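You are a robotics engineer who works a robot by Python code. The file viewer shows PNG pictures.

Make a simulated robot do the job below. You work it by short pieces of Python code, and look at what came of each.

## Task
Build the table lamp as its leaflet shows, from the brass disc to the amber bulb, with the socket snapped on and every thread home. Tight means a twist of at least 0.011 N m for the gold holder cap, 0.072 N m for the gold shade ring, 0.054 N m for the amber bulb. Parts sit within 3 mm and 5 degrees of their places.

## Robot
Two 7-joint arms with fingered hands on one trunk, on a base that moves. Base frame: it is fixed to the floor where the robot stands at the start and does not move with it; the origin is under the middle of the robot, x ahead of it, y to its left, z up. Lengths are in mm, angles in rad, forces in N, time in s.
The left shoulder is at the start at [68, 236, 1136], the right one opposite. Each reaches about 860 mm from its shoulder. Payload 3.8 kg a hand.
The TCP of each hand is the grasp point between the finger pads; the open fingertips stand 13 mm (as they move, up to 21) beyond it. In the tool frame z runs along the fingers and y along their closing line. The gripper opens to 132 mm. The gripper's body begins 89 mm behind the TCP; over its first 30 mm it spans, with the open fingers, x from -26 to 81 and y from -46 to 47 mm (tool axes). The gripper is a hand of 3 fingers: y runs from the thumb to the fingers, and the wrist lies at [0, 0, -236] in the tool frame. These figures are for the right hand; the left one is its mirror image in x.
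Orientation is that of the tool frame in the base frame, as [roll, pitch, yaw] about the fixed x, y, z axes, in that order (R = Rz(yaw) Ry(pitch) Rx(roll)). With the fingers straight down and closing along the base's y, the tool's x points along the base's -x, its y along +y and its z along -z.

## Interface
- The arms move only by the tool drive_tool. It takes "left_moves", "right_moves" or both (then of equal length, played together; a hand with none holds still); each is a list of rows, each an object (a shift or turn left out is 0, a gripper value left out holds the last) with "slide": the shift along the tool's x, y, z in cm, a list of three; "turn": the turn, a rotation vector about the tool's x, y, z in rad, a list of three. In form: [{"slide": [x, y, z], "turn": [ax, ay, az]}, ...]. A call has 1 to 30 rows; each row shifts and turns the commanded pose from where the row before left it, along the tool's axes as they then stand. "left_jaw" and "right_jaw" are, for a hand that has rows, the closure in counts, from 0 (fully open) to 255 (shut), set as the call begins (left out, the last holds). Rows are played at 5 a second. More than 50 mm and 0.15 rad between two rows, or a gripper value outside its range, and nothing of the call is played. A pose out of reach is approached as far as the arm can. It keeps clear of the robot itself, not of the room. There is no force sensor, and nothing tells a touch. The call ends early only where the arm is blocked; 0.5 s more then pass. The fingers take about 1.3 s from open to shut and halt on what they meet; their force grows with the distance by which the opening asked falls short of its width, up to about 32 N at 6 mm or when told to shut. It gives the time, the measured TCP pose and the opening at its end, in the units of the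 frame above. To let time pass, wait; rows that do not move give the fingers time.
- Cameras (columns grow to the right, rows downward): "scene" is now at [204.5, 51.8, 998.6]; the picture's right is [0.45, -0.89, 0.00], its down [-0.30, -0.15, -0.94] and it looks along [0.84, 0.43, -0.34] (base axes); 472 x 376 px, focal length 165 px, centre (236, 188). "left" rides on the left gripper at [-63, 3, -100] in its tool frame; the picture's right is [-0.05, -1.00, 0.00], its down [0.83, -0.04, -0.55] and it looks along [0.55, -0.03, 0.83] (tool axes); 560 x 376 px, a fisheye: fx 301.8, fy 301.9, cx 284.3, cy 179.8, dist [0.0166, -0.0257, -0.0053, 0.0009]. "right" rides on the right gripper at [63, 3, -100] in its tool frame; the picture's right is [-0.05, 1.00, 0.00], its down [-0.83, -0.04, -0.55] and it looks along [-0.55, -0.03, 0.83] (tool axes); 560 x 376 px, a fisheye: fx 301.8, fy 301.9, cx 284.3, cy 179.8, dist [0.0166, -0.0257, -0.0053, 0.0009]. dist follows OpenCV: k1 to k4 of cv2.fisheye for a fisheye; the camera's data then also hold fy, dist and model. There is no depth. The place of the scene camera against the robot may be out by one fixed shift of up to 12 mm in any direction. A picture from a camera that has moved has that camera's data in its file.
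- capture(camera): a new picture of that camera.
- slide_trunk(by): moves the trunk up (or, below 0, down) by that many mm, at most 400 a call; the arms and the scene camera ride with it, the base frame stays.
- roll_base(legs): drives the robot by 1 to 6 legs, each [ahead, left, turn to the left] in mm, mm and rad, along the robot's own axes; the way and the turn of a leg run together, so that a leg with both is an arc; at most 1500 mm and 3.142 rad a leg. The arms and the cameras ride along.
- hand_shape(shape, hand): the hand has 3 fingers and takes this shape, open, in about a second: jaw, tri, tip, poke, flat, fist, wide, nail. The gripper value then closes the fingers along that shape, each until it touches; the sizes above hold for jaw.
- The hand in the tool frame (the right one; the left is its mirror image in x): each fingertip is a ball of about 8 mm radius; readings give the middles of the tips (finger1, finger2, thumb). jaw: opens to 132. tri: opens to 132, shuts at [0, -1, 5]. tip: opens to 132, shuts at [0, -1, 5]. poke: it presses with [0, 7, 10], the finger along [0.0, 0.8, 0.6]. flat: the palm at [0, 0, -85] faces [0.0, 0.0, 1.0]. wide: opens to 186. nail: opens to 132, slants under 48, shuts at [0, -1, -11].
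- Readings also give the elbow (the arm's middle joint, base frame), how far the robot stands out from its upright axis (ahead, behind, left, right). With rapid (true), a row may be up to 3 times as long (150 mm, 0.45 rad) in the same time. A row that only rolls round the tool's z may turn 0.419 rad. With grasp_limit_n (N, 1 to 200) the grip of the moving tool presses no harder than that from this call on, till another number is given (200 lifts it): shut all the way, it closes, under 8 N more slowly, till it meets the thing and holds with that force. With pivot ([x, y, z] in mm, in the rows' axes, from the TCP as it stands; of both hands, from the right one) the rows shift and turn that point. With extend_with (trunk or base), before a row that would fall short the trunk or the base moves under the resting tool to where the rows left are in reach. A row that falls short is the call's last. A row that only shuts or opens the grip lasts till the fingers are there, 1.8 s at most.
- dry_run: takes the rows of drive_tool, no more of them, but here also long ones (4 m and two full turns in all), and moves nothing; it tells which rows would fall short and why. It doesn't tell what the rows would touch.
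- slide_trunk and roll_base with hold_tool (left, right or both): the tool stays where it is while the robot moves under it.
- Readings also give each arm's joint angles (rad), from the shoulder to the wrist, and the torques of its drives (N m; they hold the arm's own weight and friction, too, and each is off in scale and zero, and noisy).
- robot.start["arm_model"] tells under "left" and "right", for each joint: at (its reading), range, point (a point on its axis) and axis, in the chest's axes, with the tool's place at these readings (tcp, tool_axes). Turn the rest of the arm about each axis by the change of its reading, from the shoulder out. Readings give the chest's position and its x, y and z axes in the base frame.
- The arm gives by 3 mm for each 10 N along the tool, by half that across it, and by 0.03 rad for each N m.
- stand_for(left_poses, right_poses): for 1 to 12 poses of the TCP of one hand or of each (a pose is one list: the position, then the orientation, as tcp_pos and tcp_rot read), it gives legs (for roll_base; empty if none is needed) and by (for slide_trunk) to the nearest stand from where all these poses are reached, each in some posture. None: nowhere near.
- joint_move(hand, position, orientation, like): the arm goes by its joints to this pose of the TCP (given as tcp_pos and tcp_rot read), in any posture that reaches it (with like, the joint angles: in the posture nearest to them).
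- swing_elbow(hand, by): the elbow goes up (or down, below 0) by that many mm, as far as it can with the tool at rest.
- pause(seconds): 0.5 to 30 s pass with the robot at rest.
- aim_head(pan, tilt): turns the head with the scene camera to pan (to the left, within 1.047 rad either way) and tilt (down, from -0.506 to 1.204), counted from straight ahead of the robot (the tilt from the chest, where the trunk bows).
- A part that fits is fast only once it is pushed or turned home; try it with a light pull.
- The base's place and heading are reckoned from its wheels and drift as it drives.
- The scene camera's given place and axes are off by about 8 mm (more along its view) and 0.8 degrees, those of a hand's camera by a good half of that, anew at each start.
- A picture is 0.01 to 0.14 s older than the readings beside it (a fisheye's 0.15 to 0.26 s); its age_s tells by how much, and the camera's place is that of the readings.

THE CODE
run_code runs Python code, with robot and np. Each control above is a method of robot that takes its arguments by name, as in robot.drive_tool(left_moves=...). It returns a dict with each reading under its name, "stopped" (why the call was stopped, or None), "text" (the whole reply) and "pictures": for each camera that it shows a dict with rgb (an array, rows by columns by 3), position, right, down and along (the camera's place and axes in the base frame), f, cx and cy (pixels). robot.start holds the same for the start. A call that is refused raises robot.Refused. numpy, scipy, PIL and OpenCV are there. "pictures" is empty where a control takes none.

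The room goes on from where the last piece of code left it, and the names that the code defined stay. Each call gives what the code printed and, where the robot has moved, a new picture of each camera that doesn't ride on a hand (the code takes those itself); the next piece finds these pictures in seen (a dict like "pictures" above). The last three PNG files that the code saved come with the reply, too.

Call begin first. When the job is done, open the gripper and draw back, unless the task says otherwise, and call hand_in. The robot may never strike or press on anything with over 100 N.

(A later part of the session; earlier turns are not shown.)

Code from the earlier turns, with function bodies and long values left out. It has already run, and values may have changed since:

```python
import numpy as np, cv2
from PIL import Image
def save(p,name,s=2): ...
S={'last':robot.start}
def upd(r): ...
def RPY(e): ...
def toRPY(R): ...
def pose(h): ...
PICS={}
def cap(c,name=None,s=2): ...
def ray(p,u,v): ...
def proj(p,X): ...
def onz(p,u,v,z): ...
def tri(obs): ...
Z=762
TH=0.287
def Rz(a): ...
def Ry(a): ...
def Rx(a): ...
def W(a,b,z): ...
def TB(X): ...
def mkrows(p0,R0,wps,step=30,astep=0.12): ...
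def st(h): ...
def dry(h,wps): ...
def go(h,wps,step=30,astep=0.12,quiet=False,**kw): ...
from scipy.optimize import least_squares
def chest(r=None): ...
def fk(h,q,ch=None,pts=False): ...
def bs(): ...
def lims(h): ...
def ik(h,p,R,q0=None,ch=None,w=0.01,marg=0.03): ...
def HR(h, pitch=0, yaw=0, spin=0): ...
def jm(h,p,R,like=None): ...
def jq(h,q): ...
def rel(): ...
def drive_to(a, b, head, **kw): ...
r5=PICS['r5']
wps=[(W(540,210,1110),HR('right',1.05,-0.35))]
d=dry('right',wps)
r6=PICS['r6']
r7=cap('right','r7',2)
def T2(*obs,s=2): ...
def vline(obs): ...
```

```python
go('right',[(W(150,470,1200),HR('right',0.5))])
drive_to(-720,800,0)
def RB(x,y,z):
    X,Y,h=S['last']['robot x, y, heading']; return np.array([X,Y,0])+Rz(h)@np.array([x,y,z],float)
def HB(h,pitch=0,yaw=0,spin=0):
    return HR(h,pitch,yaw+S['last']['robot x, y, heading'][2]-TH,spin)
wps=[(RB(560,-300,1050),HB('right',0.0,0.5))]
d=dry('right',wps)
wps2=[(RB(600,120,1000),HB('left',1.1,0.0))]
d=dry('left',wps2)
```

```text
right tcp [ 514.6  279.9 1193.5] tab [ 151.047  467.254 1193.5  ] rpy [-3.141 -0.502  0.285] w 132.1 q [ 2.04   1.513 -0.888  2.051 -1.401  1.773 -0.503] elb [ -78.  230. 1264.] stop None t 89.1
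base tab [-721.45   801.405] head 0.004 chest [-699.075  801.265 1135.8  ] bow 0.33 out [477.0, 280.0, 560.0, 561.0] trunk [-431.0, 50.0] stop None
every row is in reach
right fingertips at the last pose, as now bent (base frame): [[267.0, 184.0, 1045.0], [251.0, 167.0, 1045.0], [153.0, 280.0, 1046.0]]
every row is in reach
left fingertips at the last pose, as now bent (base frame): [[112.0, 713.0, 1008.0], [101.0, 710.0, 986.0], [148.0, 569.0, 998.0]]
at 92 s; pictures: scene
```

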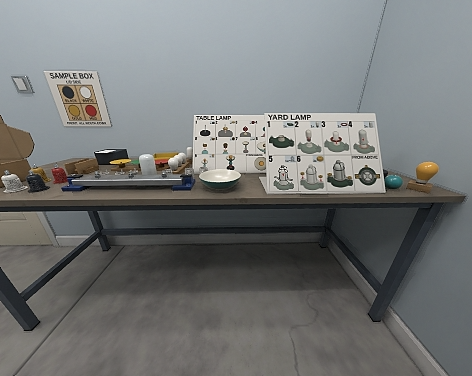

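```python
def camtool(h):
    p=cap(h); P,R=pose(h)
    C=R.T@np.stack([p['right'],p['down'],p['along']],1); u,s,vt=np.linalg.svd(C)
    return R.T@(np.array(p['position'])-P), u@vt
CT={h:camtool(h) for h in ['left','right']}; print(CT)
def overlay(p,name,pts=(),circ=(),s=2,lines=()):
    im=cv2.resize(np.ascontiguousarray(p['rgb']).astype(np.uint8),None,fx=s,fy=s,interpolation=cv2.INTER_CUBIC)
    def px(X): return (proj(p,X)+0.5)*s-0.5
    for X in pts:
        u=px(X)[0]
        if np.all(np.abs(u)<5000): cv2.drawMarker(im,(int(round(u[0])),int(round(u[1]))),(255,0,255),cv2.MARKER_CROSS,10,1)
    for c,r in circ:
        d=c-np.array(p['position']); d/=np.linalg.norm(d); e1=np.cross(d,[0,0,1.]); e1/=np.linalg.norm(e1); e2=np.cross(d,e1)
        if d@p['along']<0.2: continue
        t=np.linspace(0,2*np.pi,40)[:,None]; cv2.polylines(im,[np.clip(px(c+r*(np.cos(t)*e1+np.sin(t)*e2)),-9999,9999).astype(np.int32)],True,(255,255,0),1)
    for L in lines:
        cv2.polylines(im,[np.round(np.clip(px(np.array(L)),-9999,9999)*16).astype(np.int32)],False,(255,0,0),1,cv2.LINE_AA,4)
    Image.fromarray(im).save(name+'.png')
Rb=Rz(S['last']['robot x, y, heading'][2])
ang=1.75; z=np.array([np.cos(ang),np.sin(ang),0]); x=np.array([np.sin(ang),-np.cos(ang),0]); Rt=Rb@np.stack([x,np.cross(z,x),z],1)
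pt=RB(480,-200,1000)
q,e1,e2=ik('right',pt,Rt); print(q,e1,e2)
dry('right',[(pt,Rt)])
```

```text
{'left': (array([ -62.797,    2.95 , -101.97 ]), array([[-0.051,  0.832,  0.552],
       [-0.999, -0.042, -0.029],
       [-0.001, -0.553,  0.833]])), 'right': (array([  63.569,    3.875, -100.085]), array([[-0.055, -0.831, -0.553],
       [ 0.999, -0.045, -0.031],
       [ 0.001, -0.554,  0.832]]))}
[ 0.848  0.998 -0.326  1.359 -0.526  1.517 -1.475] 0.02301237575777544 0.00011656940099726255
every row is in reach
right fingertips at the last pose, as now bent (base frame): [[110.0, 310.0, 926.0], [88.0, 299.0, 926.0], [99.0, 304.0, 1075.0]]
at 92 s; pictures: scene
```

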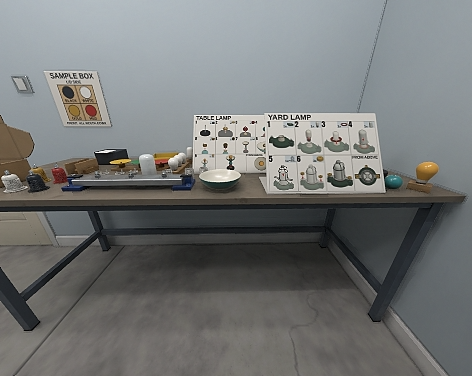

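```python
go('right',[(pt,Rt)])
upd(robot.pause(seconds=1))
CT={h:camtool(h) for h in ['left','right']}; print(CT)
def skel(h):
    p,R,P=fk(h,S['last'][h+'_joint angles'],pts=True); return P,p,R
p=cap('right','b0')
P,tp,tR=skel('left')
overlay(p,'b0',pts=P+[tp,chest()[0]],circ=[(P[1],80),(P[3],55),(P[5],35),((P[3]+P[5])/2,45),(RB(0,0,765),150),(RB(0,0,1000),200)])
r=upd(robot.aim_head(pan=-0.5,tilt=-0.3))
p=cap('scene','b1');P,tp,tR=skel('right')
overlay(p,'b1',pts=P+[tp],circ=[(P[3],55),(P[5],35),((P[3]+P[5])/2,45),(tp-tR[:,2]*120,46),(tp-tR[:,2]*170,40)],s=3)
print(r['text'])
```

```text
right tcp [ 101.1  300.4 1000.1] tab [-239.737  603.968 1000.1  ] rpy [-1.57  0.    0.47] w 132.1 q [ 1.091  1.248 -0.909  1.37  -0.112  1.408 -1.789] elb [-477.  299. 1070.] stop None t 95.7
{'left': (array([ -62.726,    3.126, -101.319]), array([[-0.049,  0.831,  0.554],
       [-0.999, -0.041, -0.027],
       [ 0.   , -0.555,  0.832]])), 'right': (array([  63.289,    3.684, -100.224]), array([[-0.055, -0.831, -0.554],
       [ 0.999, -0.045, -0.031],
       [ 0.001, -0.555,  0.832]]))}
time_s: 98.0
left_tcp_pos: [-73.9, 723.3, 1197.8]
left_tcp_rot: [3.14, 0.404, -2.854]
left_grip_width: 131.9
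left_shape: jaw
left_fingertips: [[-11.4, 74.4, 4.8], [12.3, 73.9, 4.9], [0.7, -74.7, 3.3]]
left_joint angles: [2.349, 1.574, -1.241, 2.025, -1.248, 1.724, -0.55]
left_joint torques: [8.58, -1.48, 4.9, -2.91, -0.29, -0.18, -0.03]
left_elbow: [-363.9, 881.6, 1297.9]
right_tcp_pos: [101.4, 300.0, 1000.2]
right_tcp_rot: [-1.572, 0.001, 0.468]
right_grip_width: 132.1
right_shape: jaw
right_fingertips: [[11.6, 74.0, 5.1], [-11.5, 74.4, 4.5], [-0.8, -74.6, 3.5]]
right_joint angles: [1.091, 1.25, -0.909, 1.372, -0.113, 1.408, -1.787]
right_joint torques: [11.9, 9.0, 6.15, 0.07, 0.95, 0.19, 0.07]
right_elbow: [-44.1, -61.2, 1070.7]
trunk travel left (down, up): [-431.0, 50.0]
robot x, y, heading: [-416.9, 353.4, 0.291]
stands out: [588.0, 280.0, 560.0, 566.0]
chest position: [-395.7, 359.6, 1135.5]
chest axes: [[0.9072, 0.2672, -0.3249], [-0.2826, 0.9592, 0.0], [0.3117, 0.0918, 0.9457]]
head pan, tilt: [-0.501, -0.002]
cut short: leg 1
at 98 s; pictures: scene, b0.png, b1.png
```

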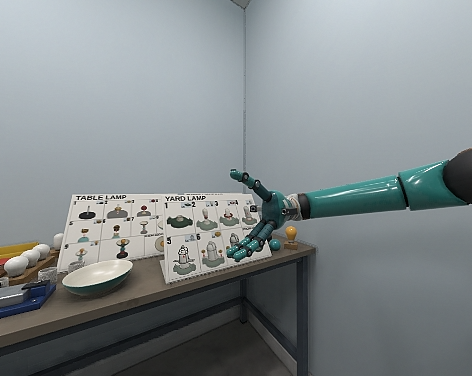

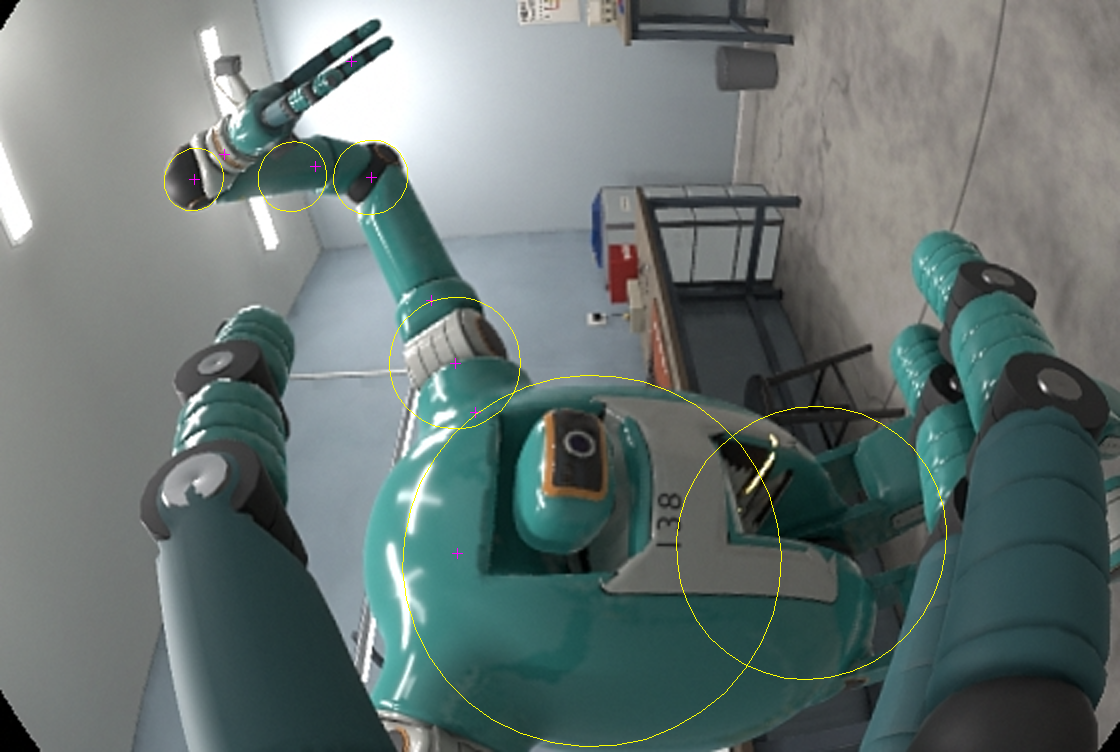

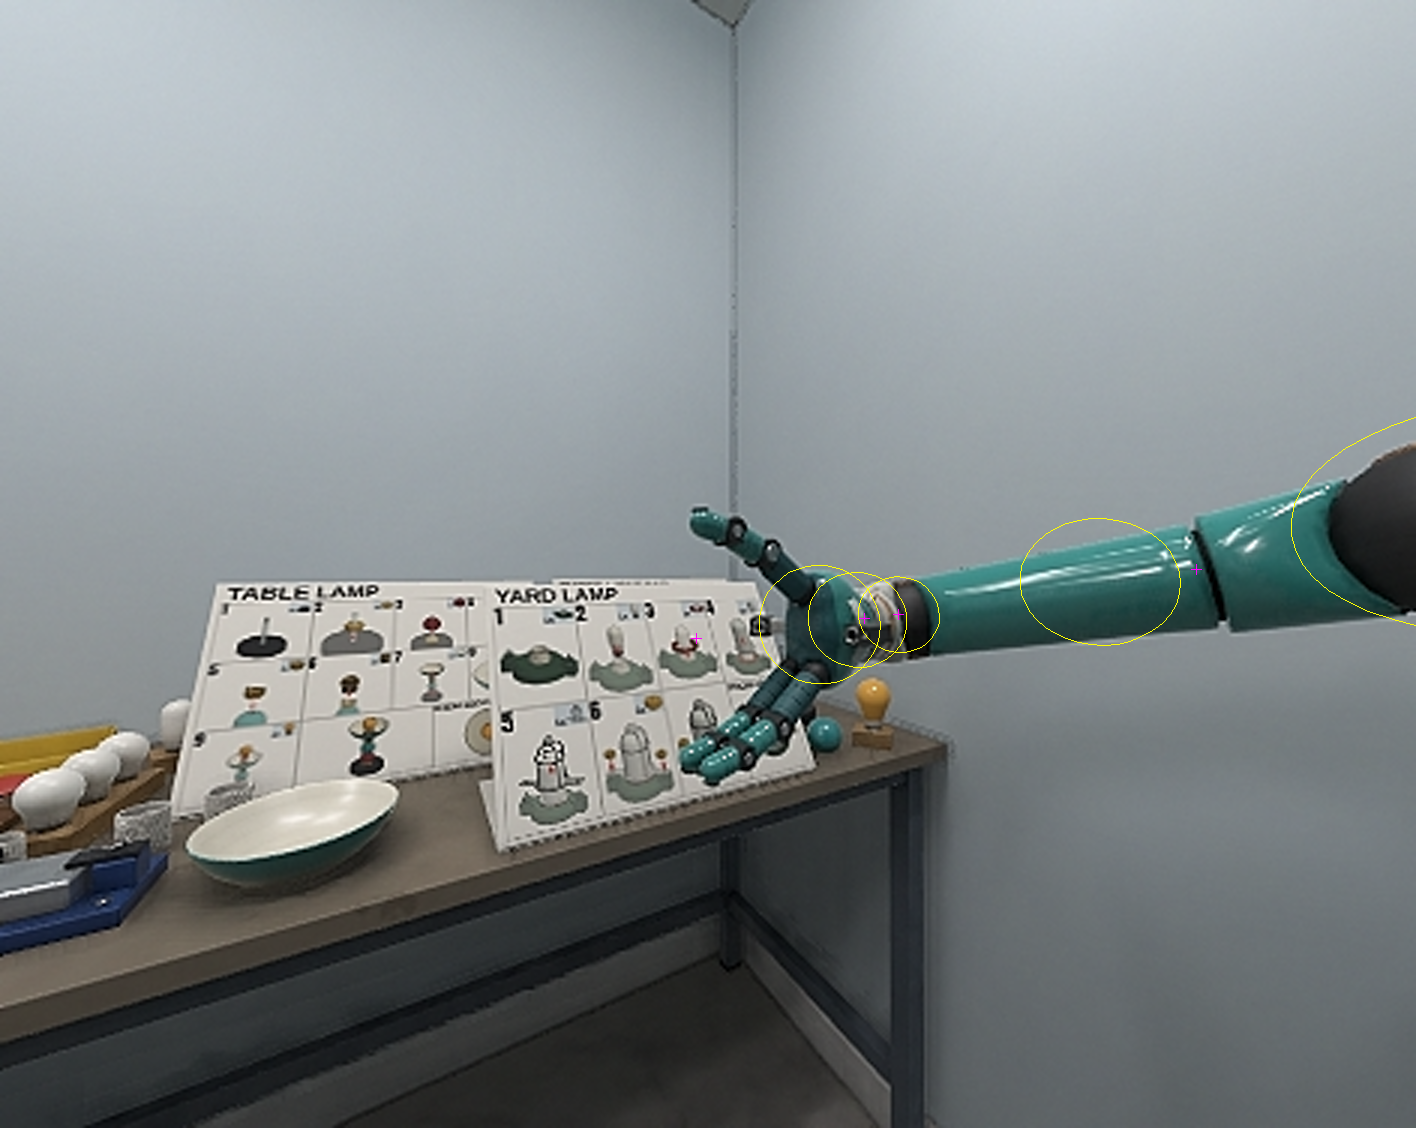

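```python
r=upd(robot.aim_head(pan=0.0,tilt=0.33))
ang=np.pi/2; z=np.array([np.cos(ang),np.sin(ang),0]); x=np.array([np.sin(ang),-np.cos(ang),0]); Rt=Rb@np.stack([x,np.cross(z,x),z],1)
sp=cap('scene'); print(sp['along'],sp['position'])
Rt=Rb@Ry(0.33)@np.stack([x,np.cross(z,x),z],1)
pt=np.array(sp['position'])+np.array(sp['along'])*170+Rt[:,2]*60
go('right',[(pt,Rt)])
def jaw(h,c,n=1,**kw):
    r=upd(robot.drive_tool(**{h+'_moves':[{}]*n,h+'_jaw':int(c)},**kw)); return r
ims=[];HP={}
for sh,cs in [('jaw',[0,100,150,180,255]),('tri',[150,180,255]),('tip',[150,180]),('nail',[160,200])]:
    if sh!='jaw': upd(robot.hand_shape(shape=sh,hand='right'))
    for c in cs:
        r=jaw('right',c); print(sh,c,r['right_grip_width'],r['right_fingertips'])
        p=cap('scene'); HP[(sh,c)]=(p,cap('right'),r)
        im=cv2.resize(np.ascontiguousarray(p['rgb'][90:290,140:420]),None,fx=1.6,fy=1.6,interpolation=cv2.INTER_CUBIC); cv2.putText(im,'%s %d'%(sh,c),(5,20),0,0.7,(255,0,0),2); ims.append(im)
Image.fromarray(np.vstack([np.hstack(ims[i:i+4]) for i in (0,4,8)])).save('shapes.png')
ims=[v[1]['rgb'] for v in HP.values()]
Image.fromarray(np.vstack([np.hstack(ims[i:i+3]) for i in (0,3,6,9)])).save('shapes2.png')
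```

```text
[ 0.908  0.267 -0.322] [-204.5  415.  1008.5]
right tcp [-67.9 517.3 955.8] tab [-340.425  859.836  955.8  ] rpy [-1.566  0.329  0.293] w 132.1 q [ 1.073  0.99  -1.114  2.059 -0.162  0.323 -1.6  ] elb [-453.  353. 1002.] stop None t 101.8
jaw 0 132.1 [[11.6, 74.0, 5.1], [-11.5, 74.4, 4.5], [-0.8, -74.6, 3.5]]
jaw 100 79.0 [[12.8, 46.4, 4.4], [-12.0, 47.3, 5.0], [0.3, -48.6, 3.9]]
jaw 150 54.0 [[11.8, 34.3, 5.0], [-12.0, 35.1, 5.2], [0.2, -35.9, 4.3]]
jaw 180 39.4 [[11.4, 27.6, 5.0], [-11.8, 26.8, 5.0], [0.5, -26.9, 3.1]]
jaw 255 0.0 [[12.0, 1.2, 3.7], [-11.5, 0.5, 3.5], [0.7, -2.1, 2.2]]
tri 150 54.1 [[11.3, 34.2, 5.2], [-11.9, 35.8, 5.2], [-0.3, -35.8, 3.4]]
tri 180 38.0 [[11.9, 26.9, 5.2], [-11.6, 27.1, 4.9], [-0.5, -27.8, 4.4]]
tri 255 0.1 [[12.0, 2.2, 3.5], [-11.9, 1.6, 4.5], [-0.1, -5.7, 3.0]]
tip 150 50.0 [[11.6, 32.1, 4.9], [-11.9, 31.7, 4.7], [1.0, -33.2, 4.4]]
tip 180 38.1 [[12.1, 27.6, 5.2], [-11.5, 27.0, 6.4], [-0.7, -28.2, 3.8]]
nail 160 49.6 [[11.9, 31.9, -9.9], [-11.8, 31.9, -10.3], [-0.4, -34.5, -10.0]]
nail 200 24.3 [[11.4, 18.4, -12.2], [-11.6, 18.7, -11.7], [-0.2, -20.1, -13.4]]
at 124 s; pictures: scene, shapes.png, shapes2.png
```

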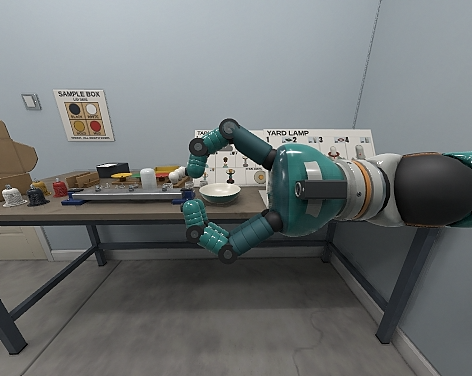

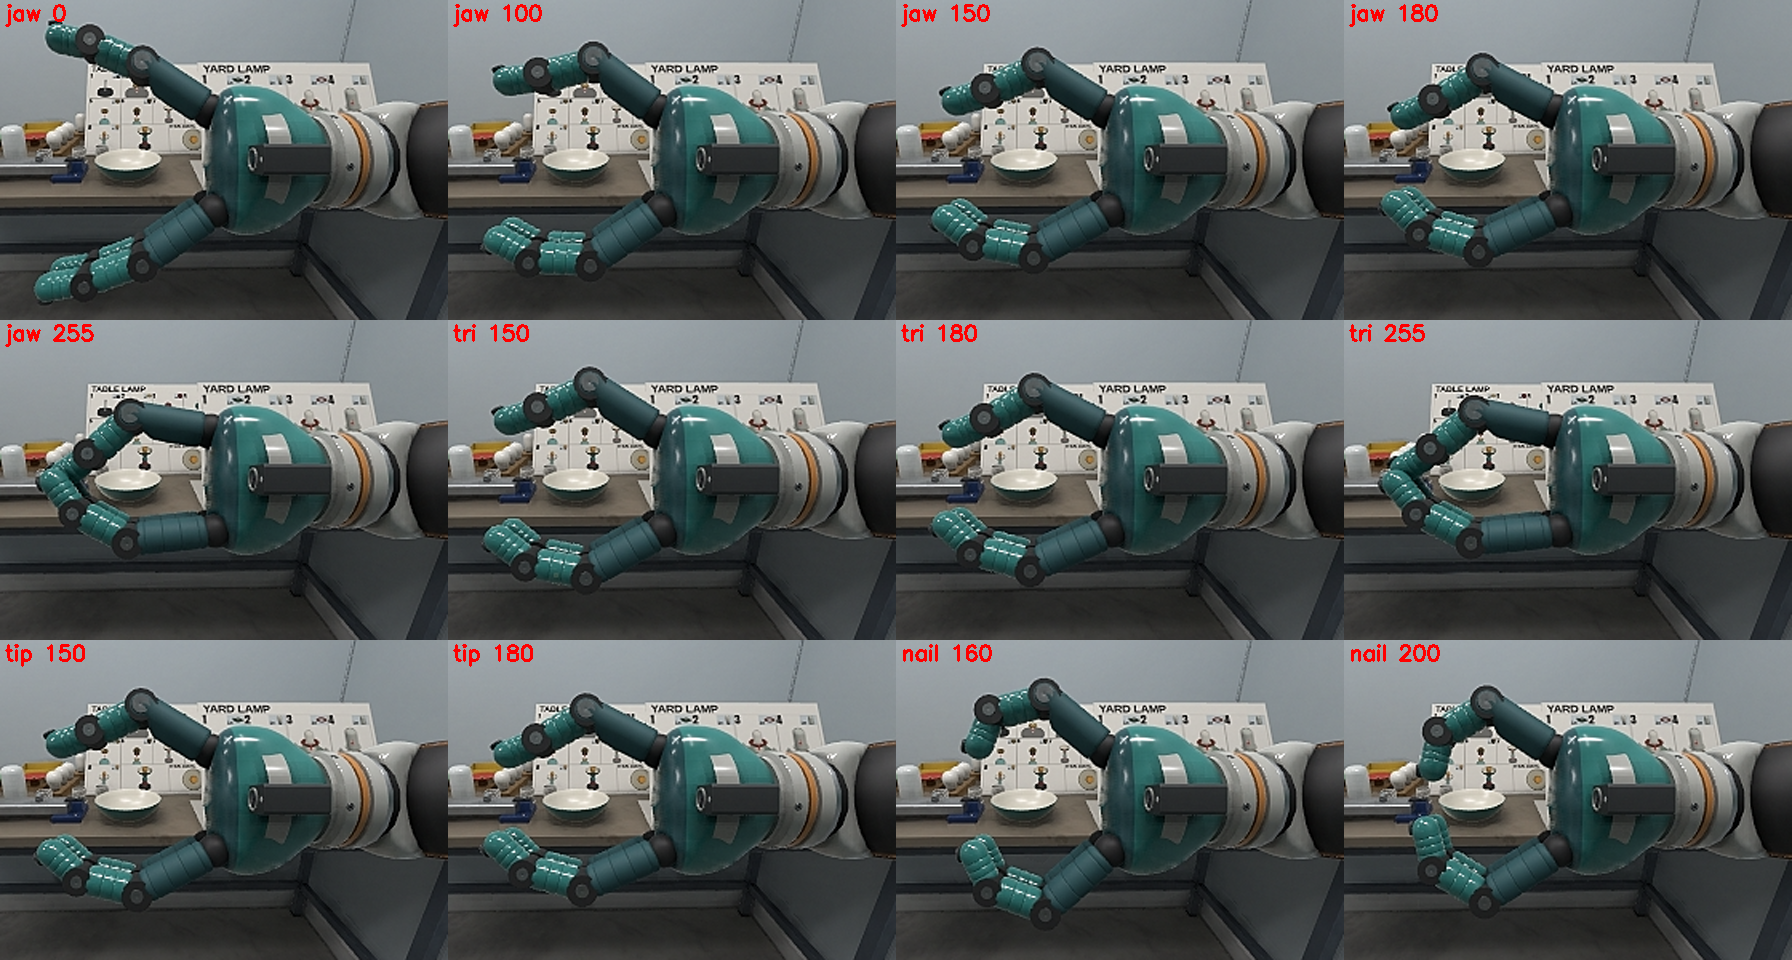

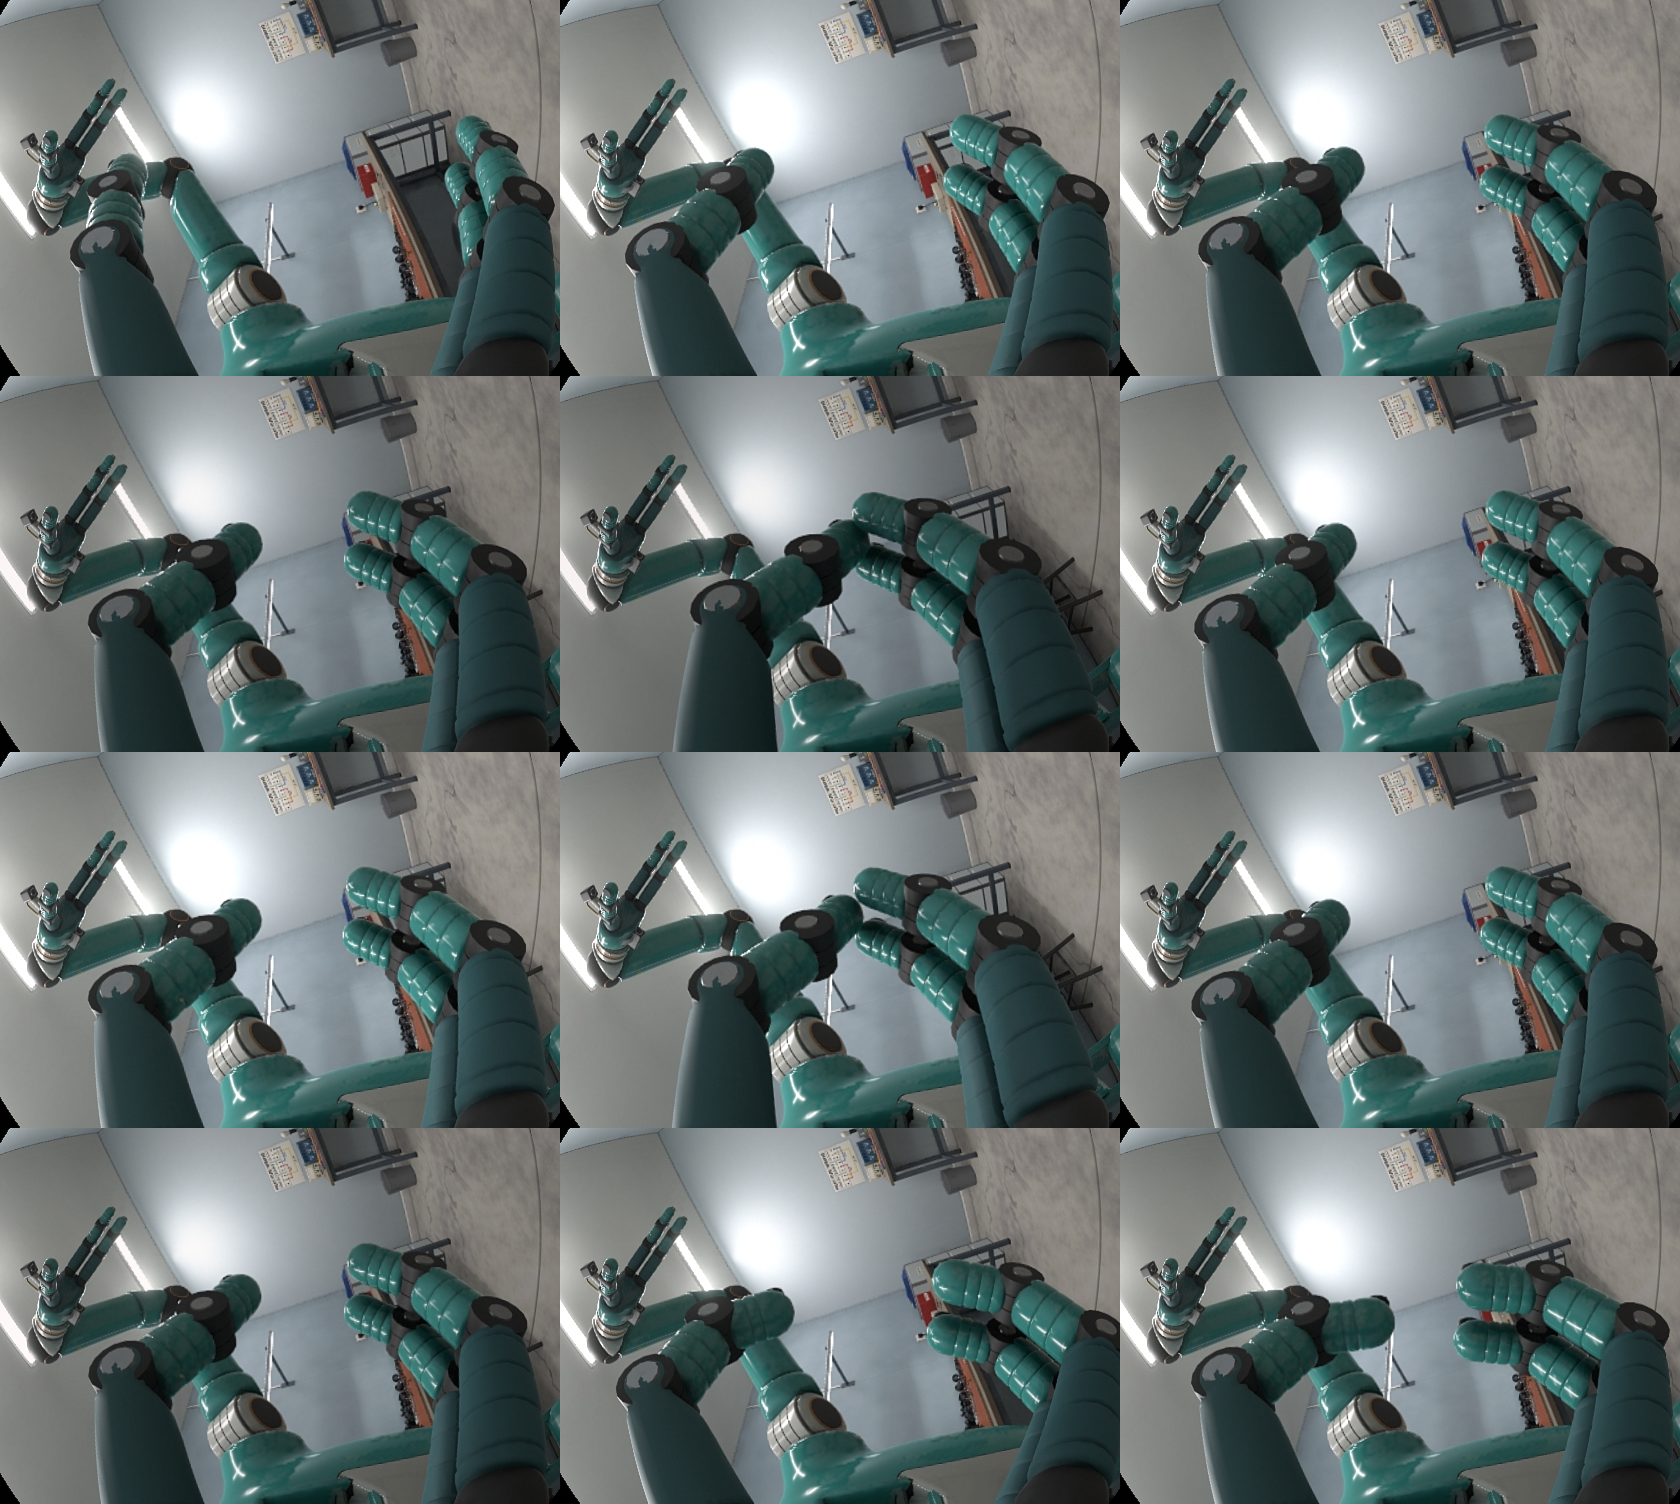

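```python
upd(robot.hand_shape(shape='jaw',hand='right')); jaw('right',160)
def grid(p,P,R,name,ax=(0,2),s=4,crop=(60,320,130,472)):
    L=[]
    for i in range(-100,101,20):
        a=np.zeros(3);b=np.zeros(3); a[ax[0]]=i;b[ax[0]]=i;a[2]=20;b[2]=-280; L.append([P+R@a,P+R@b])
    for j in range(-280,21,20):
        a=np.zeros(3);b=np.zeros(3); a[ax[0]]=-100;b[ax[0]]=100;a[2]=j;b[2]=j; L.append([P+R@a,P+R@b])
    overlay(p,name,pts=[P],lines=L,s=s)
    im=Image.open(name+'.png').crop((crop[2]*s,crop[0]*s,crop[3]*s,crop[1]*s)); im.save(name+'.png')
P,R=pose('right'); grid(cap('scene'),P,R,'g0',ax=(1,2))
go('right',[(P,R@Rz(np.pi/2))])
P,R=pose('right'); grid(cap('scene'),P,R,'g1',ax=(0,2))
```

```text
right tcp [-67.7 518.  952.2] tab [-340.035  860.451  952.2  ] rpy [ 1.573  1.233 -2.847] w 48.5 q [ 1.293  1.044 -1.401  2.056  0.494  0.36  -0.623] elb [-425.  355. 1053.] stop None t 130.2
at 130 s; pictures: scene, g0.png, g1.png
```

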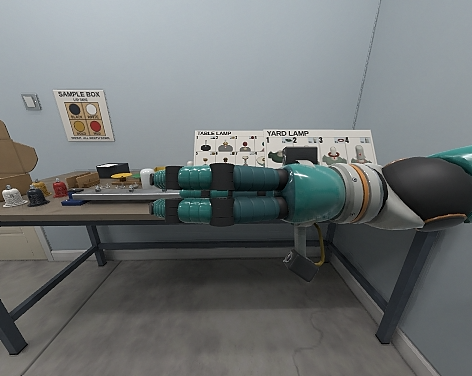

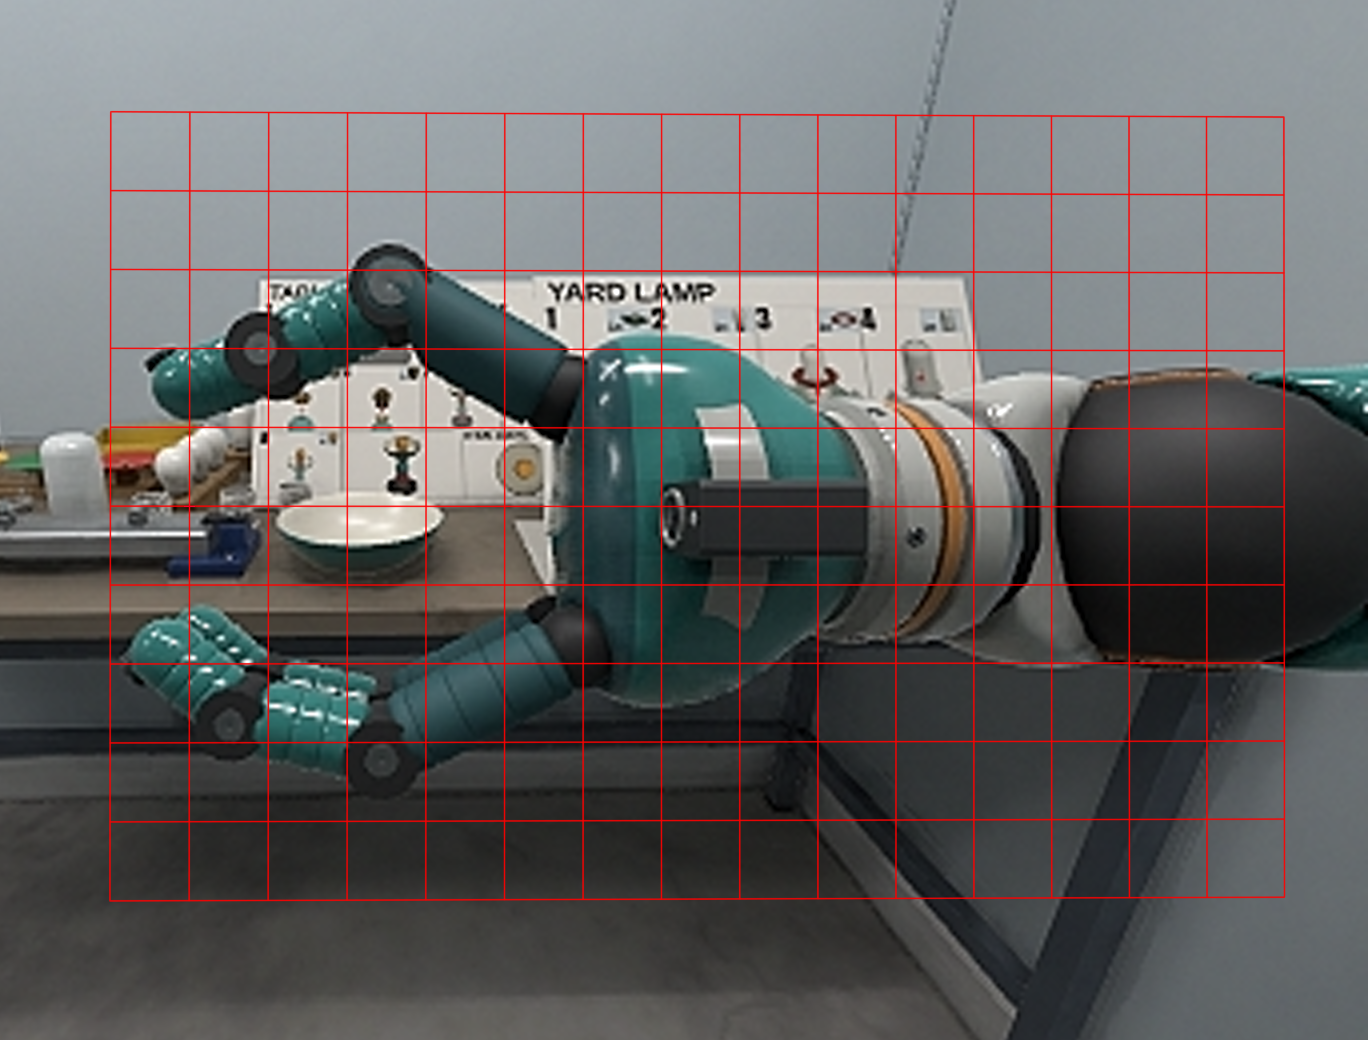

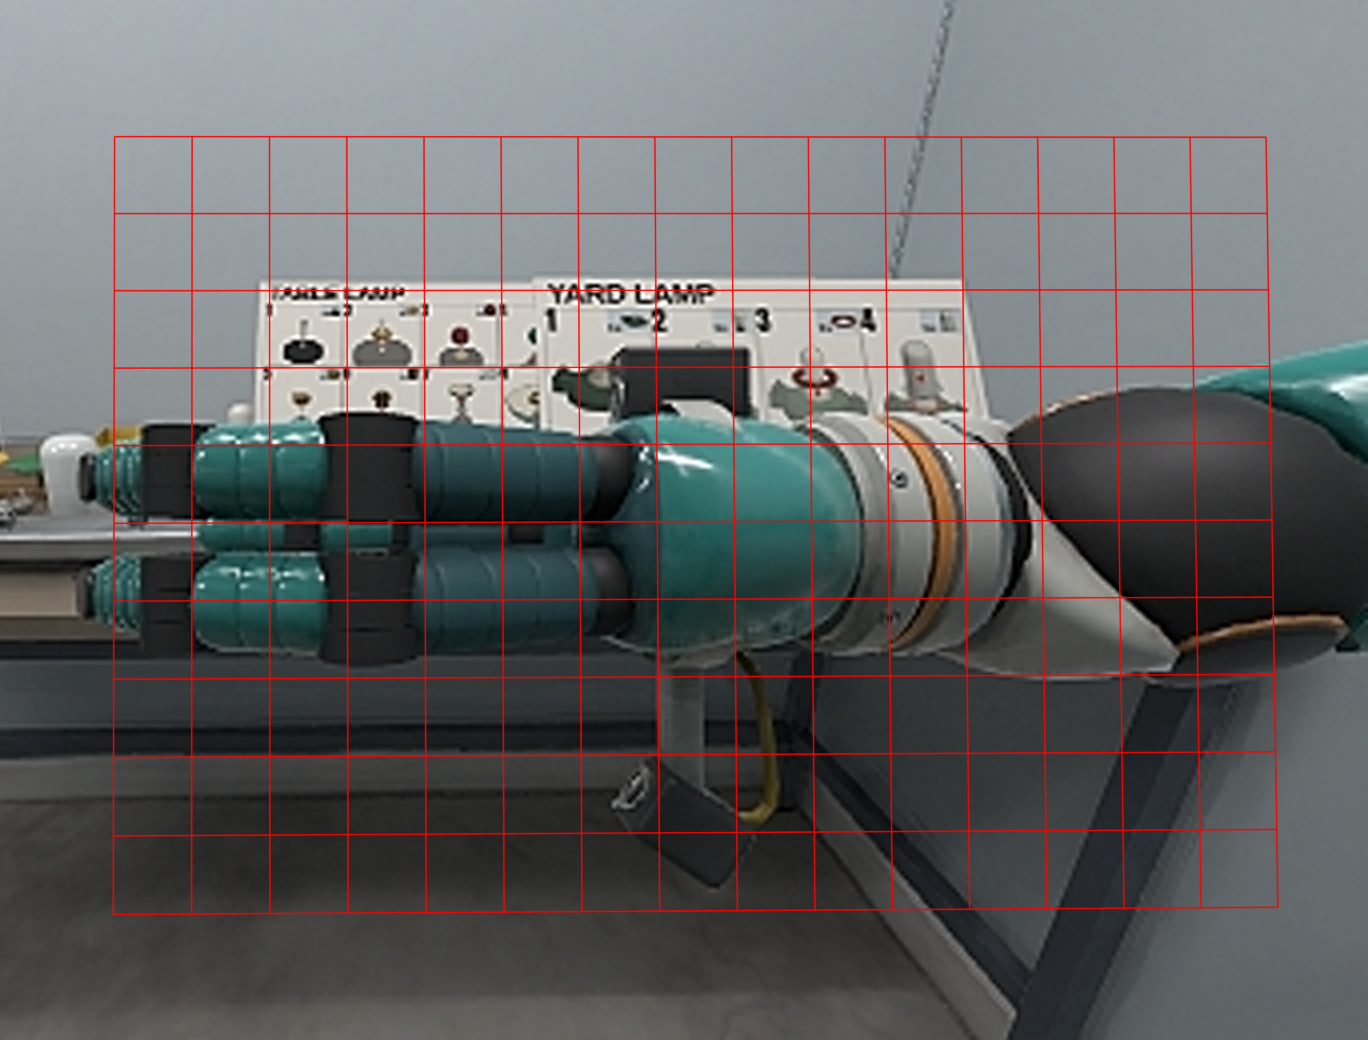

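```python
from scipy.optimize import minimize
ZT=765.
def hand_spheres(h,op):
    sx=1 if h=='right' else -1
    ky=np.interp(op,[0,39,54,79,132],[39,54,58,62,63]); kz=np.interp(op,[0,54,132],[-42,-47,-50])
    ty=np.interp(op,[0,10,132],[2,13,74]); my=np.interp(op,[0,39,54,79,132],[17,39,45,54,72]); mz=-16
    Sp=[];tags=[]
    for x,s in [(12,1),(-12,1),(0,-1)]:
        P=[np.array([x,s*30,-95.]),np.array([x,s*ky,kz]),np.array([x,s*my,mz]),np.array([x,s*ty,4.5])]; rr=[11,11.5,10,8]
        for i in range(3):
            for t in (0,0.33,0.66) if i==0 else (0,0.5):
                Sp.append([*(P[i]*(1-t)+P[i+1]*t),rr[i]*(1-t)+rr[i+1]*t]); tags.append('fin')
        Sp.append([*P[3],8]); tags.append('tip')
    for y in (-18,0,18): Sp.append([0,y,-117,29]); tags.append('body')
    for z in (-145,-165,-185): Sp.append([0,0,z,31]); tags.append('ring')
    Sp.append([0,0,-210,35]); tags.append('wrist'); Sp.append([0,0,-236,37]); tags.append('wrist')
    for z in (-108,-130): Sp.append([-38*sx,0,z,11]); tags.append('box')
    for x,z,r in [(45,-118,10),(66,-110,14),(78,-124,15),(60,-135,8)]: Sp.append([x*sx,3,z,r]); tags.append('cam')
    return np.array(Sp),tags
def arm_spheres(P):
    sh,el,wr=P[1],P[3],P[5]; out=[];tags=[]
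    for t in np.linspace(0,1,7): out.append([*(sh*(1-t)+el*t),np.interp(t,[0,0.3,0.5,1],[72,55,47,50])]); tags.append('upper')
    for t in np.linspace(0.08,0.96,12): out.append([*(el*(1-t)+wr*t),np.interp(t,[0,0.3,1],[50,44,33])]); tags.append('fore')
    return np.array(out),tags
def d_box(X,c,Rm,hs):
    q=np.abs((X-c)@Rm)-hs; return np.linalg.norm(np.maximum(q,0),axis=1)+np.minimum(q.max(1),0)
def d_cyl(X,a,b,r,z0,z1):
    q=np.stack([np.hypot(X[:,0]-a,X[:,1]-b)-r,np.abs(X[:,2]-(z0+z1)/2)-(z1-z0)/2],1); return np.linalg.norm(np.maximum(q,0),axis=1)+np.minimum(q.max(1),0)
def d_poly(Q,V):
    d=np.full(len(Q),1e9); ins=np.ones(len(Q),bool)
    for i in range(len(V)):
        A=V[i];B=V[(i+1)%len(V)];e=B-A;w=Q-A;t=np.clip(w@e/(e@e),0,1); d=np.minimum(d,np.linalg.norm(w-t[:,None]*e,axis=1)); ins&=(e[0]*w[:,1]-e[1]*w[:,0])>=0
    return np.where(ins,0,d)
def leaflet(X,a0,b0,b1):
    # a0: front foot of the board; returns board, plate, rib distances
    u=np.array([148,0,267.]); L=np.linalg.norm(u); u/=L; Rm=np.stack([u,[0,1,0],np.cross(u,[0,1,0])],1)
    db=d_box(X,np.array([a0+2,(b0+b1)/2,ZT])+u*L/2,Rm,np.array([L/2,(b1-b0)/2,2.5]))
    dp=d_box(X,np.array([a0+98,(b0+b1)/2,ZT+1.5]),np.eye(3),np.array([98,(b1-b0)/2,1.5]))
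    V=np.array([[a0,ZT],[a0+196,ZT],[a0+140,ZT+252]]); d2=d_poly(X[:,[0,2]],V)
    dr=np.minimum(*[np.hypot(d2,np.maximum(np.abs(X[:,1]-b)-2,0)) for b in (b0+RIB,b1-RIB)])
    return db,dp,dr
RIB=80
OBS={'wallR':0.,'wallB':680.,'three':(382,117,530),'yard':(25,274,687),'tab':(277,590,1010),
     'cyl':{'lbase':(257,160,62,ZT,ZT+24),'rod':(257,160,6,ZT,905),'bulb':(60,108,45,ZT,875),'teal':(70,205,28,ZT,820),'cage':(308,391,75,ZT,920),'sock':(312,505,25,ZT,815)}}
def dists(X):
    D={'wallR':X[:,1]-OBS['wallR'],'wallB':OBS['wallB']-X[:,0],'table':d_box(X,np.array([340,950,ZT-15]),np.eye(3),np.array([330,940,15]))}
    for n in ('three','yard','tab'):
        db,dp,dr=leaflet(X,*OBS[n]); D[n]=db; D[n+'_pl']=dp; D[n+'_rib']=dr
    for n,c in OBS['cyl'].items(): D[n]=d_cyl(X,*c)
    return D
def clear_all(h,q,ch,op,arm=True):
    p,R,P=fk(h,q,ch,pts=True); Hs,tg=hand_spheres(h,op)
    Sp=np.c_[Hs[:,:3]@R.T+p,Hs[:,3]]
    if arm:
        As,t2=arm_spheres(P); Sp=np.r_[Sp,As]; tg=tg+t2
    D=dists(Sp[:,:3]); names=list(D); M=np.stack([D[n]-Sp[:,3] for n in names],1)
    tg=np.array(tg); 
    for n in ('table','three_pl'):
        M[tg=='tip',names.index(n)]+=25; M[tg=='fin',names.index(n)]+=15
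    return M,tg,names,p,R,P
def report(M,tg,names,k=5):
    out={}
    for i,j in zip(*np.unravel_index(np.argsort(M,axis=None)[:200],M.shape)):
        out.setdefault(str(tg[i])+'-'+names[j],round(float(M[i,j])))
        if len(out)>=k: break
    return out
TRK={'top':(-16,1182.5,0.123),'mid':(22,1135,0.33),'low':(50,1032,0.53)}
def chT(a,b,psi,tr):
    x,z,bw=TRK[tr]; return np.array([a,b,0])+Rz(psi)@np.array([x,0,z]), Rz(psi)@Ry(bw)
def chnow():
    cp,cR=chest(); return TB(cp),Rz(-TH)@cR
def search(h,target,op,tr,amax=-190,bmin=295,maxtilt=1.0,ytilt=0.1,n=10,seed=0):
    rng=np.random.default_rng(seed); lo,hi=lims(h); res=[]
    L=np.r_[lo+0.1,-600,bmin,-2.2]; H=np.r_[hi-0.1,amax,900,2.2]; L[3]=0.45; sc=np.r_[np.ones(7),300,300,1]
    def f(x):
        x=x*sc; M,tg,nm,p,R,P=clear_all(h,x[:7],chT(x[7],x[8],x[9],tr),op)
        m=np.maximum(25-M.min(1),0)
        return np.r_[(p-target)*3,m**2/25,300*max(0,abs(R[2,1])-ytilt),300*max(0,np.arccos(-R[2,2])-maxtilt)]
    for k in range(n):
        psi=(-1 if h=='left' else 1)*rng.uniform(0.6,1.6)
        x0=np.r_[np.array([2.2,1.6,-1.6,0.8,-1.5,1.2,0])+rng.normal(size=7)*[0.4,0.3,0.6,0.1,0.5,0.2,1.8],amax-10,bmin+10,psi]
        s=least_squares(f,np.clip(x0,L+1e-3,H-1e-3)/sc,bounds=(L/sc,H/sc),max_nfev=50); res.append((s.cost,s.x*sc))
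    res.sort(key=lambda t:t[0])
    for c,x in res[:3]:
        M,tg,nm,p,R,P=clear_all(h,x[:7],chT(x[7],x[8],x[9],tr),op)
        print(h,tr,'cost',round(c),'err',np.linalg.norm(p-target).round(1),'q',x[:7].round(2),'base',x[7:].round(2),'z',R[:,2].round(2),'y',R[:,1].round(2),'elb',P[3].round(),'wr',P[5].round(),report(M,tg,nm))
    return res
import time; t=time.time()
resC={}
for h in ['left','right']:
    resC[h]=search(h,np.array([620,195,ZT+16]),48,'mid',n=8); print(time.time()-t)
```

```text
code31:79: RuntimeWarning: invalid value encountered in arccos
  return np.r_[(p-target)*3,m**2/25,300*max(0,abs(R[2,1])-ytilt),300*max(0,np.arccos(-R[2,2])-maxtilt)]
left mid cost 1078 err 7.9 q [ 0.91  1.9  -2.    1.06 -0.13  0.78 -0.57] base [-190.    295.08   -1.49] z [ 0.04 -0.05 -1.  ] y [-0.76  0.65 -0.07] elb [ 370.  249. 1201.] wr [ 608.  212. 1023.] {'fore-three': 2, 'cam-wallB': 4, 'tip-three_rib': 8, 'fin-three_rib': 9, 'fin-wallB': 9}
left mid cost 1159 err 9.0 q [ 1.12  1.9  -2.18  1.05 -0.19  0.8  -2.32] base [-190.    295.03   -1.5 ] z [ 0.03 -0.03 -1.  ] y [0.8  0.6  0.01] elb [ 370.  244. 1202.] wr [ 606.  201. 1024.] {'fore-three': 2, 'fin-wallB': 4, 'cam-wallB': 6, 'tip-three_rib': 16, 'fin-three_rib': 16}
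left mid cost 2711 err 8.9 q [ 1.37  1.49 -2.47  0.85 -1.22  0.9   0.28] base [-246.77  295.08   -1.47] z [ 0.46  0.57 -0.68] y [-0.66  0.73  0.16] elb [ 303.  149. 1132.] wr [519.  61. 945.] {'fin-three_rib': -6, 'fore-three': 8, 'tip-wallB': 20, 'fin-wallB': 21, 'fin-table': 23}
18.107858896255493
right mid cost 434 err 5.0 q [ 1.05  1.83 -2.23  0.93 -0.12  0.9   1.9 ] base [-190.    295.05    1.29] z [-0.01 -0.05 -1.  ] y [ 0.4   0.92 -0.05] elb [ 373.  239. 1185.] wr [ 622.  208. 1022.] {'fore-three': 4, 'box-wallB': 13, 'fin-wallB': 15, 'cam-three_rib': 19, 'wrist-wallB': 21}
right mid cost 438 err 5.1 q [ 0.83  1.85 -2.02  0.94 -0.12  0.9   1.91] base [-190.    295.01    1.3 ] z [-0.01 -0.05 -1.  ] y [ 0.4   0.92 -0.05] elb [ 373.  239. 1185.] wr [ 622.  208. 1022.] {'fore-three': 3, 'box-wallB': 14, 'fin-wallB': 15, 'cam-three_rib': 19, 'wrist-wallB': 21}
right mid cost 1192 err 9.0 q [ 0.92  1.91 -2.1   1.06 -0.12  0.79 -2.57] base [-190.    295.02    1.32] z [ 0.04 -0.04 -1.  ] y [ 0.79 -0.61  0.06] elb [ 368.  237. 1203.] wr [ 605.  206. 1024.] {'fore-three': 1, 'fin-wallB': 4, 'cam-wallB': 6, 'tip-three_rib': 14, 'fin-three_rib': 15}
36.14053010940552
at 130 s; pictures: none, as the robot has not moved
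```

```python
import warnings; warnings.filterwarnings('ignore')
def search2(h,target,op,tr,zdir,amax=-190,bmin=295,maxtilt=1.2,ytilt=0.1,spins=(0,np.pi),base=None,show=2,marg=25):
    lo,hi=lims(h); res=[]
    L=np.r_[lo+0.1,-600,bmin,-2.2]; H=np.r_[hi-0.1,amax,900,2.2]; L[3]=0.45; sc=np.r_[np.ones(7),300,300,1]
    if base is not None: L[7:]=np.array(base)-[1,1,.002]; H[7:]=np.array(base)+[1,1,.002]
    def f(x):
        x=x*sc; M,tg,nm,p,R,P=clear_all(h,x[:7],chT(x[7],x[8],x[9],tr),op)
        m=np.maximum(marg-M.min(1),0)
        return np.r_[(p-target)*10,m**2/marg,1000*max(0,abs(R[2,1])-ytilt),1000*max(0,np.arccos(np.clip(-R[2,2],-1,1))-maxtilt)]
    for sp in spins:
        z=np.array(zdir,float); z/=np.linalg.norm(z); y=np.cross([0,0,1.],z); y/=np.linalg.norm(y); R0=np.stack([np.cross(y,z),y,z],1)
        if h=='right': R0=R0@Rz(np.pi)
        R0=R0@Rz(sp)
        b0=np.array([amax-30,bmin+5,(-1.45 if h=='left' else 1.1)]) if base is None else np.array(base)
        q,e1,e2=ik(h,target,R0,[1.3,1.5,-2.0,0.9,-1.0,0.9,np.clip(sp,-2.5,2.5)*(1 if h=='right' else -1)],ch=chT(*b0,tr),w=0.03)
        s=least_squares(f,np.clip(np.r_[q,b0],L+1e-4,H-1e-4)/sc,bounds=(L/sc,H/sc),max_nfev=120); res.append((s.cost,s.x*sc))
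    res.sort(key=lambda t:t[0])
    for c,x in res[:show]:
        M,tg,nm,p,R,P=clear_all(h,x[:7],chT(x[7],x[8],x[9],tr),op)
        print(h,tr,'cost',round(c),'err',np.linalg.norm(p-target).round(1),'q',x[:7].round(2),'base',x[7:].round(2),'z',R[:,2].round(2),'y',R[:,1].round(2),'elb',P[3].round(),'wr',P[5].round(),report(M,tg,nm))
    return res
for h in ['left','right']:
    print('cap'); search2(h,np.array([620,195,ZT+16]),46,'mid',[.45,.57,-.68],ytilt=0.3,spins=(0,3.14,0.7,-0.7))
    print('cap closed'); search2(h,np.array([620,195,ZT+16]),0,'mid',[.45,.57,-.68],ytilt=0.9,spins=(0,3.14,1.57,-1.57))
    print('disc'); search2(h,np.array([610,68,ZT+13]),50,'mid',[.2,0,-1],maxtilt=0.15,ytilt=0.05,spins=(0,3.14,1.57,-1.57))
    print('ring'); search2(h,np.array([415,65,ZT+13]),60,'mid',[.1,0,-1],maxtilt=0.1,ytilt=0.03,spins=(0,3.14,1.57,-1.57))
```

```text
cap
left mid cost 855 err 0.8 q [ 0.26  1.49 -2.47  0.55  0.49  1.17  0.7 ] base [-190.   295.    -1.9] z [ 0.04  0.53 -0.85] y [-0.85 -0.44 -0.31] elb [ 329.   72. 1081.] wr [611.  70. 982.] {'fin-wallB': 3, 'tip-three_rib': 3, 'fin-three_rib': 4, 'fore-three': 9, 'fin-table': 11}
left mid cost 882 err 0.9 q [ 1.26  1.83 -2.47  1.25 -1.27  0.74 -2.9 ] base [-190.   295.    -1.7] z [ 0.4   0.55 -0.73] y [ 0.53 -0.79 -0.3 ] elb [ 346.  116. 1188.] wr [526.  65. 955.] {'fin-three_rib': -2, 'fin-table': 8, 'fore-three': 10, 'tip-table': 13, 'body-three_rib': 22}
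cap closed
left mid cost 8 err 0.1 q [ 1.26  1.66 -2.47  1.06 -1.25  0.82 -0.77] base [-226.53  295.01   -1.62] z [ 0.45  0.59 -0.67] y [0.28 0.62 0.73] elb [ 315.  118. 1155.] wr [513.  56. 939.] {'fore-three': 19, 'wrist-wallR': 19, 'fin-table': 19, 'fin-three_rib': 21, 'fin-three_pl': 21}
left mid cost 12 err 0.1 q [ 1.2   1.65 -2.47  0.98 -1.08  0.81  2.43] base [-230.62  295.     -1.63] z [ 0.41  0.59 -0.69] y [-0.12 -0.72 -0.68] elb [ 310.  113. 1148.] wr [523.  55. 945.] {'fin-table': 17, 'fore-three': 18, 'wrist-wallR': 19, 'fin-three_pl': 19, 'fin-three_rib': 20}
disc
left mid cost 7 err 0.0 q [ 1.04  1.81 -2.38  0.93  0.05  0.79 -0.42] base [-192.5   295.     -1.74] z [ 0.11  0.06 -0.99] y [-0.78  0.62 -0.05] elb [ 341.  103. 1179.] wr [ 585.   55. 1013.] {'wrist-wallR': 18, 'fore-three': 18, 'fin-wallR': 19, 'fin-wallB': 19, 'box-wallR': 20}
left mid cost 7 err 0.0 q [ 1.03  1.77 -2.42  0.87  0.12  0.83 -0.45] base [-199.49  295.     -1.73] z [ 0.11  0.06 -0.99] y [-0.79  0.62 -0.05] elb [ 335.  101. 1170.] wr [ 585.   55. 1013.] {'wrist-wallR': 18, 'fore-three': 18, 'fin-wallR': 19, 'fin-wallB': 19, 'box-wallR': 20}
ring
left mid cost 0 err 0.0 q [ 1.45  1.92 -1.87  1.79 -1.39  0.75  1.53] base [-204.68  299.48   -1.4 ] z [ 0.03 -0.05 -1.  ] y [-1.   -0.05 -0.03] elb [ 354.  290. 1216.] wr [ 407.   77. 1014.] {'body-three': 21, 'box-wallR': 21, 'cam-three': 23, 'fin-table': 23, 'tip-table': 24}
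left mid cost 573 err 0.3 q [ 1.23  1.94 -1.67  1.76 -1.22  0.72 -2.64] base [-202.91  295.     -1.4 ] z [-0.04 -0.08 -1.  ] y [ 0.68 -0.73  0.03] elb [ 356.  291. 1218.] wr [ 424.   84. 1014.] {'cam-wallR': 5, 'fin-wallR': 6, 'box-three': 7, 'fin-three': 10, 'tip-three': 16}
cap
right mid cost 362 err 0.4 q [ 1.59  1.51 -2.36  1.01 -2.76 -0.67  0.4 ] base [-190.    295.      0.77] z [ 0.25  0.52 -0.82] y [ 0.57 -0.76 -0.3 ] elb [ 328.   67. 1163.] wr [560.  73. 974.] {'fin-three_rib': 6, 'fore-three': 9, 'fin-table': 10, 'cam-wallB': 14, 'tip-table': 14}
right mid cost 362 err 0.4 q [ 1.57  1.53 -2.35  1.02 -2.76 -0.67  0.39] base [-190.    295.      0.78] z [ 0.26  0.52 -0.82] y [ 0.57 -0.76 -0.3 ] elb [ 329.   67. 1164.] wr [560.  73. 974.] {'fin-three_rib': 6, 'fore-three': 10, 'fin-table': 10, 'cam-wallB': 14, 'tip-table': 14}
cap closed
right mid cost 1 err 0.0 q [ 1.2   1.73 -2.08  1.14 -2.44 -0.67 -2.25] base [-190.11  306.39    0.9 ] z [ 0.34  0.58 -0.74] y [0.17 0.74 0.65] elb [ 329.   73. 1167.] wr [540.  58. 956.] {'fin-table': 20, 'fore-three': 21, 'wrist-wallR': 21, 'upper-wallR': 23, 'fore-wallR': 23}
right mid cost 5 err 0.0 q [ 1.17  1.79 -2.16  1.22 -2.19 -0.67  0.74] base [-190.    295.      0.97] z [ 0.38  0.58 -0.72] y [-0.21 -0.71 -0.68] elb [ 337.   83. 1178.] wr [530.  58. 951.] {'fin-table': 18, 'fin-three_rib': 19, 'fore-three': 20, 'fin-three_pl': 20, 'wrist-wallR': 21}
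disc
right mid cost 89 err 0.2 q [-0.62  1.66 -0.09  0.91 -0.63  0.88 -2.54] base [-190.    295.      1.13] z [ 0.09  0.04 -0.99] y [ 0.81 -0.58  0.05] elb [ 329.   73. 1163.] wr [ 588.   58. 1013.] {'fin-wallB': 10, 'fin-wallR': 12, 'cam-wallB': 19, 'box-wallR': 21, 'fore-three': 21}
right mid cost 92 err 0.1 q [ 1.05  1.73 -1.7   0.93 -0.7   0.89  1.06] base [-190.    295.      0.92] z [ 0.08 -0.01 -1.  ] y [-0.56  0.82 -0.05] elb [ 333.   68. 1163.] wr [ 592.   70. 1014.] {'fin-wallR': 10, 'cam-wallR': 12, 'fore-three': 13, 'upper-wallR': 18, 'fore-wallR': 20}
ring
right mid cost 1 err 0.0 q [ 1.1   2.3  -2.18  1.89 -0.91  0.34 -2.9 ] base [-190.    295.      1.13] z [ 0.04 -0.05 -1.  ] y [0.99 0.1  0.03] elb [ 279.   73. 1284.] wr [ 407.   76. 1014.] {'body-three': 20, 'cam-three': 21, 'box-wallR': 21, 'fin-three': 21, 'upper-wallR': 23}
right mid cost 793 err 0.6 q [ 1.33  2.36 -2.36  1.79 -0.96  0.5   1.03] base [-194.99  307.22    1.16] z [-0.02 -0.07 -1.  ] y [-0.75  0.66 -0.03] elb [ 268.   75. 1272.] wr [ 419.   81. 1014.] {'cam-wallR': 2, 'fin-three': 4, 'box-three': 6, 'tip-three': 11, 'fin-wallR': 18}
at 130 s; pictures: none, as the robot has not moved
```

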